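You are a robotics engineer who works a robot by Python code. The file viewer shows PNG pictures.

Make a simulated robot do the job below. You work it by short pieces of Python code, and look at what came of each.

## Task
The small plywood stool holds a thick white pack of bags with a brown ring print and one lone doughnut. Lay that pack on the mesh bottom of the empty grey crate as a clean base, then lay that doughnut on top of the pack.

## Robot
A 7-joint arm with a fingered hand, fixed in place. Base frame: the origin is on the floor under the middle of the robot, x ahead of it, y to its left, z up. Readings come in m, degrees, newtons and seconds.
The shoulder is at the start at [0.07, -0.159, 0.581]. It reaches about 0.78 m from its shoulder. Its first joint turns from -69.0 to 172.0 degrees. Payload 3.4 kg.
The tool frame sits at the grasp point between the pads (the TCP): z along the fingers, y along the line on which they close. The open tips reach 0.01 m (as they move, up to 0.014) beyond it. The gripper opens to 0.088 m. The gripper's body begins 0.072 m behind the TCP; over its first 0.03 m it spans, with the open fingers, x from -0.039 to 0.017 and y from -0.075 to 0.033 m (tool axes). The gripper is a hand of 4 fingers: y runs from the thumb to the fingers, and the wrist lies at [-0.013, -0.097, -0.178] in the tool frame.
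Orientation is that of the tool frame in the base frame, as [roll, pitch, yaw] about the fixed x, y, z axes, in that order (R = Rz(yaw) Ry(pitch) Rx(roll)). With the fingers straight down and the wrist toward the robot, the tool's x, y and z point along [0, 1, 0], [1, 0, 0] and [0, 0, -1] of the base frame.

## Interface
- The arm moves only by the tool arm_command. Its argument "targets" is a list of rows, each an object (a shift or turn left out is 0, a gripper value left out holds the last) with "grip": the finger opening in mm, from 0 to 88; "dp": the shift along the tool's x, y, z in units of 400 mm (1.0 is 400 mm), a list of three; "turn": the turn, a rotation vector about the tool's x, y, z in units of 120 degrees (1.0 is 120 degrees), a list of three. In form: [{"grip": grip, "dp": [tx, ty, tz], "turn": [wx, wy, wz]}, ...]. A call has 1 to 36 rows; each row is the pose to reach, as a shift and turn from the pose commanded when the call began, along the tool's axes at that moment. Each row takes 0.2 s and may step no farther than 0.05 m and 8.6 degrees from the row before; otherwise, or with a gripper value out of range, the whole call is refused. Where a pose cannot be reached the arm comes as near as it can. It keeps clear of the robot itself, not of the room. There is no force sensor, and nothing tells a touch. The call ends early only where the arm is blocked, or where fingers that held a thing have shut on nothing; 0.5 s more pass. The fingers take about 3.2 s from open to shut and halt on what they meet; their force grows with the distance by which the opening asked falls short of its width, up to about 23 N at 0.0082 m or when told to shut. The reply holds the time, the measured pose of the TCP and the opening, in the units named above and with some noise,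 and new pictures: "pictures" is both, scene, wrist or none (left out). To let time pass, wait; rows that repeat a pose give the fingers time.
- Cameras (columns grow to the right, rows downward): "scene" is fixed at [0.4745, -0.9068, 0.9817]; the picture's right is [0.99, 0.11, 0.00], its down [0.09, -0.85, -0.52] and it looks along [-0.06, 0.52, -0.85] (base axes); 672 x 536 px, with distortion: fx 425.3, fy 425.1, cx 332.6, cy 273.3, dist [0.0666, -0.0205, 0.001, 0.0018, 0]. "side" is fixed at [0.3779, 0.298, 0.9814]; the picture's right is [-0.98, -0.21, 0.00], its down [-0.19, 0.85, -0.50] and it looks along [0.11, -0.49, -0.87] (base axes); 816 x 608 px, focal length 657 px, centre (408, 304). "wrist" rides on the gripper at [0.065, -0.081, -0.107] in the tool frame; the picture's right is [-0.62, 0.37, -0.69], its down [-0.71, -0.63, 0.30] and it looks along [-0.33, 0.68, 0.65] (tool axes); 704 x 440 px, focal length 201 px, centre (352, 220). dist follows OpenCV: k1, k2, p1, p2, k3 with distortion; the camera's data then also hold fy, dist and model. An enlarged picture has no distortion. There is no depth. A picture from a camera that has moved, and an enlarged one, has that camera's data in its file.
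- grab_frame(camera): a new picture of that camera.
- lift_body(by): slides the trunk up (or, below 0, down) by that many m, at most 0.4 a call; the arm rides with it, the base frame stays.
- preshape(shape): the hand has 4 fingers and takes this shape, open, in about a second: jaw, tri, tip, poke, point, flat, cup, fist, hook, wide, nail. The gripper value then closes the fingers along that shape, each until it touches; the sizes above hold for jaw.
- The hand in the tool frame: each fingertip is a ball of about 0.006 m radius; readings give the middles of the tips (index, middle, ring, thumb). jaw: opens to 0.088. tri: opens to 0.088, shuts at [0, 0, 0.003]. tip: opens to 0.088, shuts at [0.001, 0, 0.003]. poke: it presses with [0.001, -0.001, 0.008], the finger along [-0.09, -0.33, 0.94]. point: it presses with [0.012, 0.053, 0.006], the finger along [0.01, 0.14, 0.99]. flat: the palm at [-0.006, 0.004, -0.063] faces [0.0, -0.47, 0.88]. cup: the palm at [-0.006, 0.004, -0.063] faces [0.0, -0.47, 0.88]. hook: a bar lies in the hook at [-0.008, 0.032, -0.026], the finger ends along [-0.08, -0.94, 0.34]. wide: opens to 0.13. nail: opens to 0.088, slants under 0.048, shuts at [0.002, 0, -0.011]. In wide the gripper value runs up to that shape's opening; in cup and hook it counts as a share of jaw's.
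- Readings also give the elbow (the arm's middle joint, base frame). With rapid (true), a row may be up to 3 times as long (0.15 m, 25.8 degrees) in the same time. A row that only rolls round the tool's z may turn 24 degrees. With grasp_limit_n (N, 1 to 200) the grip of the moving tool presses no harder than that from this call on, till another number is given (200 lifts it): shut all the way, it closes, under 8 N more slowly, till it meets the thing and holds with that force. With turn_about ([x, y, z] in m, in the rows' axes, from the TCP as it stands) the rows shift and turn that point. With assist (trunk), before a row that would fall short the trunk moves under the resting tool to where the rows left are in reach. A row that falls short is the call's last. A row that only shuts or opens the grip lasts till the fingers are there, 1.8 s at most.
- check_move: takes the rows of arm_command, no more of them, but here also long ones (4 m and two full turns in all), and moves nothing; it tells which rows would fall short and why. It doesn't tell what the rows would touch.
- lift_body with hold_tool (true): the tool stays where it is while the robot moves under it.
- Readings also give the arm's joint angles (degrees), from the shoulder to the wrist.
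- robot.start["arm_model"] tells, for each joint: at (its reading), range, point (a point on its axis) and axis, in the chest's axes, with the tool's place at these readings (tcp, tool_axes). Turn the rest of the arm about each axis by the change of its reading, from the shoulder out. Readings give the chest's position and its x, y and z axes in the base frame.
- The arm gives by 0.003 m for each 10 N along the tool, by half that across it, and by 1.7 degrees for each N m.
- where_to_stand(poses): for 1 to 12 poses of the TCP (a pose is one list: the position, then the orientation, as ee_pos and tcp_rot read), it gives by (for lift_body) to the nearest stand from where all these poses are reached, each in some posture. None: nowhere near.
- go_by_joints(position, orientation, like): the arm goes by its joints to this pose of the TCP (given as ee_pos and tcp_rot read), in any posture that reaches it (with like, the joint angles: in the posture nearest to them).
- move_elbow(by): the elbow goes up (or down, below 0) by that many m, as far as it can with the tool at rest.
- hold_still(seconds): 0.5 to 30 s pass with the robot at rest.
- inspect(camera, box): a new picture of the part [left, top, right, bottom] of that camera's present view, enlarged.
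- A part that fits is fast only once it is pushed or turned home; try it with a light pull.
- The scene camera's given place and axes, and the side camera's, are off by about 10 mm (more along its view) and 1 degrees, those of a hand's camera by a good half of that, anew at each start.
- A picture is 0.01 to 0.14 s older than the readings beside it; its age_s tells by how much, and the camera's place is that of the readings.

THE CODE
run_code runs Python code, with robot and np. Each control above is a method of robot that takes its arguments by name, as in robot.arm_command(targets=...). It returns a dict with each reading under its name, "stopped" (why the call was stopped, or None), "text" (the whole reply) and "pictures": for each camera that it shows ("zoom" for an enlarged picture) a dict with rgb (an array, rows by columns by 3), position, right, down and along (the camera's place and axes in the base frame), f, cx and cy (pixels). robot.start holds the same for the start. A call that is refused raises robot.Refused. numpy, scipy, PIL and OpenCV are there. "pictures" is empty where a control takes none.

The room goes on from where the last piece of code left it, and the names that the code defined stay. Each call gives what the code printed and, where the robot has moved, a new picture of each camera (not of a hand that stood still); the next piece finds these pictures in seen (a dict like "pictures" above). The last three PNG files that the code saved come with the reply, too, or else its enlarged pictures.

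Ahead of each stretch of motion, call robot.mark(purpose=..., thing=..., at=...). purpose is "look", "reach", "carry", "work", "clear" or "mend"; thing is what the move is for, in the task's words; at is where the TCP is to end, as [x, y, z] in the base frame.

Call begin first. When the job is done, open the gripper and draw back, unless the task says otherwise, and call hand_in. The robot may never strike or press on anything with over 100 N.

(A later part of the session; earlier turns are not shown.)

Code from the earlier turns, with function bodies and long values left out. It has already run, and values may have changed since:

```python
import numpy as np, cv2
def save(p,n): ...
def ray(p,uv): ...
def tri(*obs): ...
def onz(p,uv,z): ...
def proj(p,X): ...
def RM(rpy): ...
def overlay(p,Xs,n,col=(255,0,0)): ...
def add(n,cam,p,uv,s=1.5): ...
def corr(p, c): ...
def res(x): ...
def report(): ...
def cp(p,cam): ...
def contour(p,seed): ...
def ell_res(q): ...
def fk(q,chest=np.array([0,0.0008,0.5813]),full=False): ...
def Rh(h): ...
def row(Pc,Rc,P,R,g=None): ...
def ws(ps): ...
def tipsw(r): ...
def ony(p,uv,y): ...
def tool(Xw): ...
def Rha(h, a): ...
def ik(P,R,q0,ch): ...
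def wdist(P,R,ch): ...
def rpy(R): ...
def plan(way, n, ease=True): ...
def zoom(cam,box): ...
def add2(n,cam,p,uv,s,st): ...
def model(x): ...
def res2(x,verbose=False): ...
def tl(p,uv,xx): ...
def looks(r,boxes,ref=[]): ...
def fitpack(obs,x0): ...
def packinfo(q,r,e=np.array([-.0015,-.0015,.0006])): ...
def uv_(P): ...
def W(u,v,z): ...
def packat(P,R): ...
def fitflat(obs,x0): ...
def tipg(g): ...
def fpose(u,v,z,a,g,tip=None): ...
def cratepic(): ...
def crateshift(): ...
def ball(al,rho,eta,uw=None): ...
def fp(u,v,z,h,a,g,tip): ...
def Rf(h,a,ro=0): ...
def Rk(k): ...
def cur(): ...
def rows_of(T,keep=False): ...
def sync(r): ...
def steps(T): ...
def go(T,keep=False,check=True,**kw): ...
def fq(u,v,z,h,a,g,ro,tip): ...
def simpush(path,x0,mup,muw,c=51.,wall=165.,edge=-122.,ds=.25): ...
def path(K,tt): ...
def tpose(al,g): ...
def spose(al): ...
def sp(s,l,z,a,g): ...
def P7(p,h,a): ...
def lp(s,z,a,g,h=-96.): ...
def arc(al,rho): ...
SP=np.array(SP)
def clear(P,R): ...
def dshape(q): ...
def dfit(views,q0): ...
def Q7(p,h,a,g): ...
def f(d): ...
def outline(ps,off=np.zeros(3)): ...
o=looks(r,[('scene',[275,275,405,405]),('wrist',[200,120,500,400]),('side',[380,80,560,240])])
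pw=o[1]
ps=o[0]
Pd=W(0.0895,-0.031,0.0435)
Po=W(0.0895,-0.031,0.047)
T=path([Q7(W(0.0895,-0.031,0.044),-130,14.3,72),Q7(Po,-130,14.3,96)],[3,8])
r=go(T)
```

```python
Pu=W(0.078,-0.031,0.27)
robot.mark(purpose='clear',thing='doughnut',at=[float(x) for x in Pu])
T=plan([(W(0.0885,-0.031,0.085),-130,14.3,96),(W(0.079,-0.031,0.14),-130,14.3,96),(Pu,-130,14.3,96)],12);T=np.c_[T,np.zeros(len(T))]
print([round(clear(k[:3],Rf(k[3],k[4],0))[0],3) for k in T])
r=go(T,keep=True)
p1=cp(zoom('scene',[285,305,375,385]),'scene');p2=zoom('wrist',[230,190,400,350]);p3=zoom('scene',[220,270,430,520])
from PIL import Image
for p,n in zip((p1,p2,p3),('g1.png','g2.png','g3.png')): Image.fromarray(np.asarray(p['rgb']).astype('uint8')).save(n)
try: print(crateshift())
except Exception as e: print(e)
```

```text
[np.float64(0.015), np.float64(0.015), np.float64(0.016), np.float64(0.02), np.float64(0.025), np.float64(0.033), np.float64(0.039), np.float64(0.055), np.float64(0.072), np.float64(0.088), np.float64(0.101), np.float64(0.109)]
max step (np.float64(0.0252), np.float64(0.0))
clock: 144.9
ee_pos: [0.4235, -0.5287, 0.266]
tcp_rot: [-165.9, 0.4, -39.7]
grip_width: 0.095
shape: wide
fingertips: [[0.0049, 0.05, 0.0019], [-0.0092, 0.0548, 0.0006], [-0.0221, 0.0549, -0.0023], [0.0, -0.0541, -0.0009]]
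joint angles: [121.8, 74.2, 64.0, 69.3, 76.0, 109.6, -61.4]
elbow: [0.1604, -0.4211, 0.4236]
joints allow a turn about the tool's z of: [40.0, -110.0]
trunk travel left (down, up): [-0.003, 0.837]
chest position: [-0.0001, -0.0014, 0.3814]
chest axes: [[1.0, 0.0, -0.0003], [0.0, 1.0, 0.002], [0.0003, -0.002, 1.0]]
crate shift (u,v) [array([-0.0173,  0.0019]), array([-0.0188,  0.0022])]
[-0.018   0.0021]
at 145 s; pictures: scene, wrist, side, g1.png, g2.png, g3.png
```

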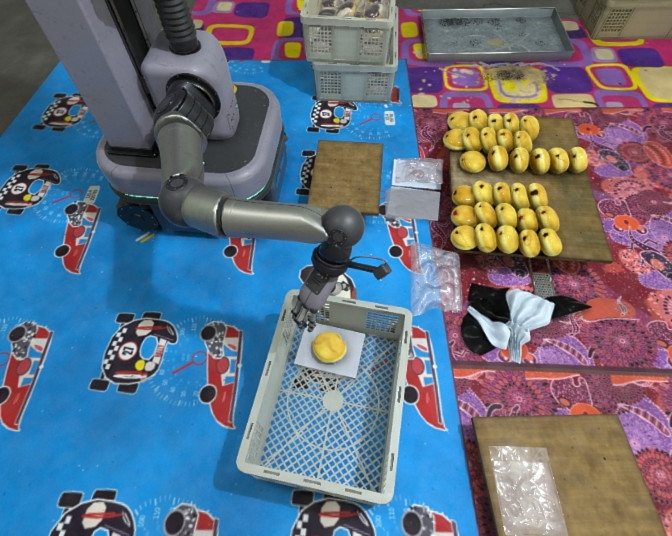

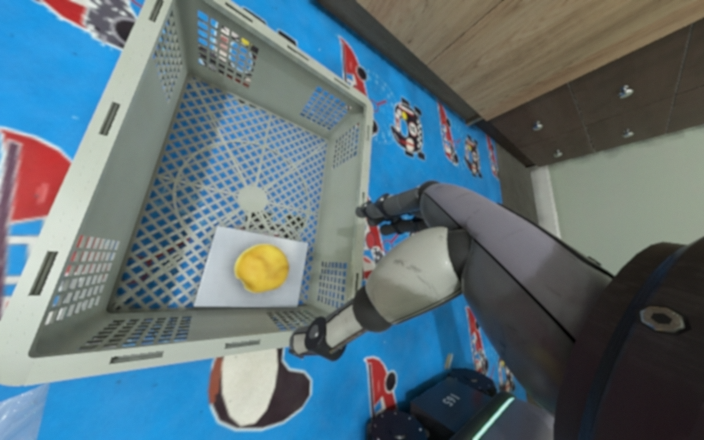

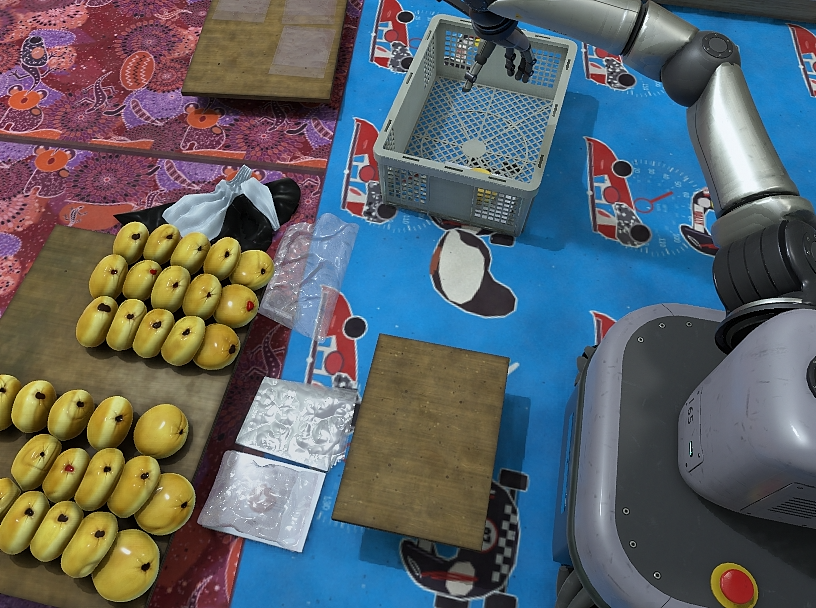

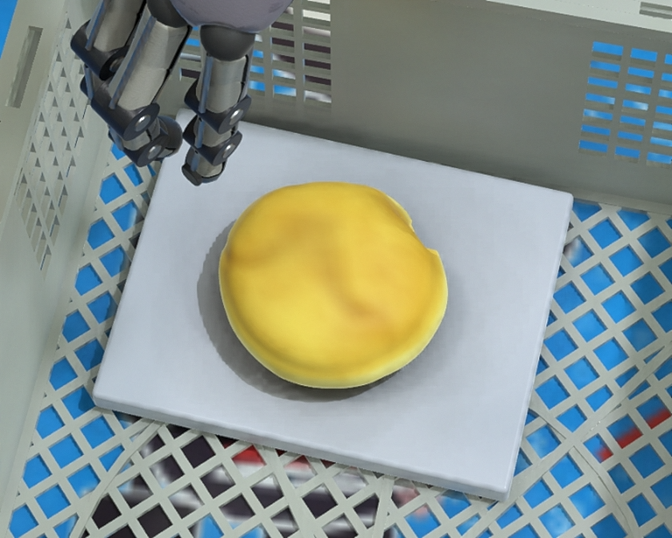

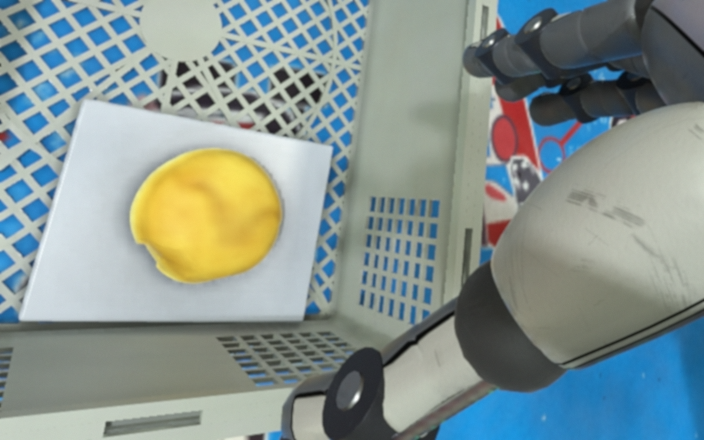

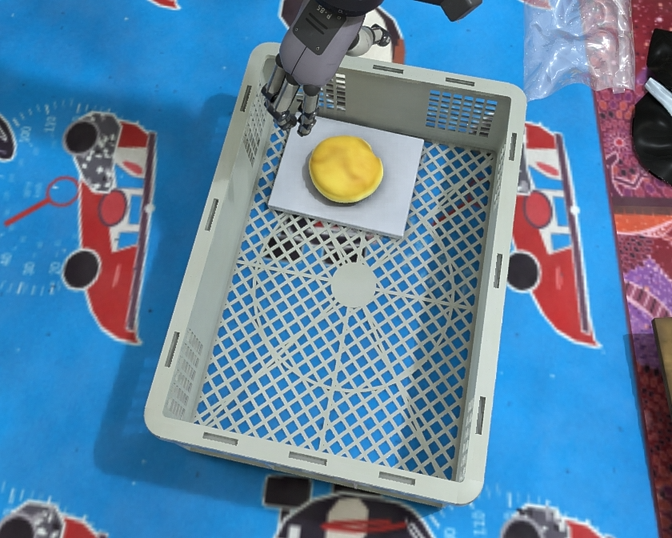

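Request:
hand_in()

```text
Handed in.
```

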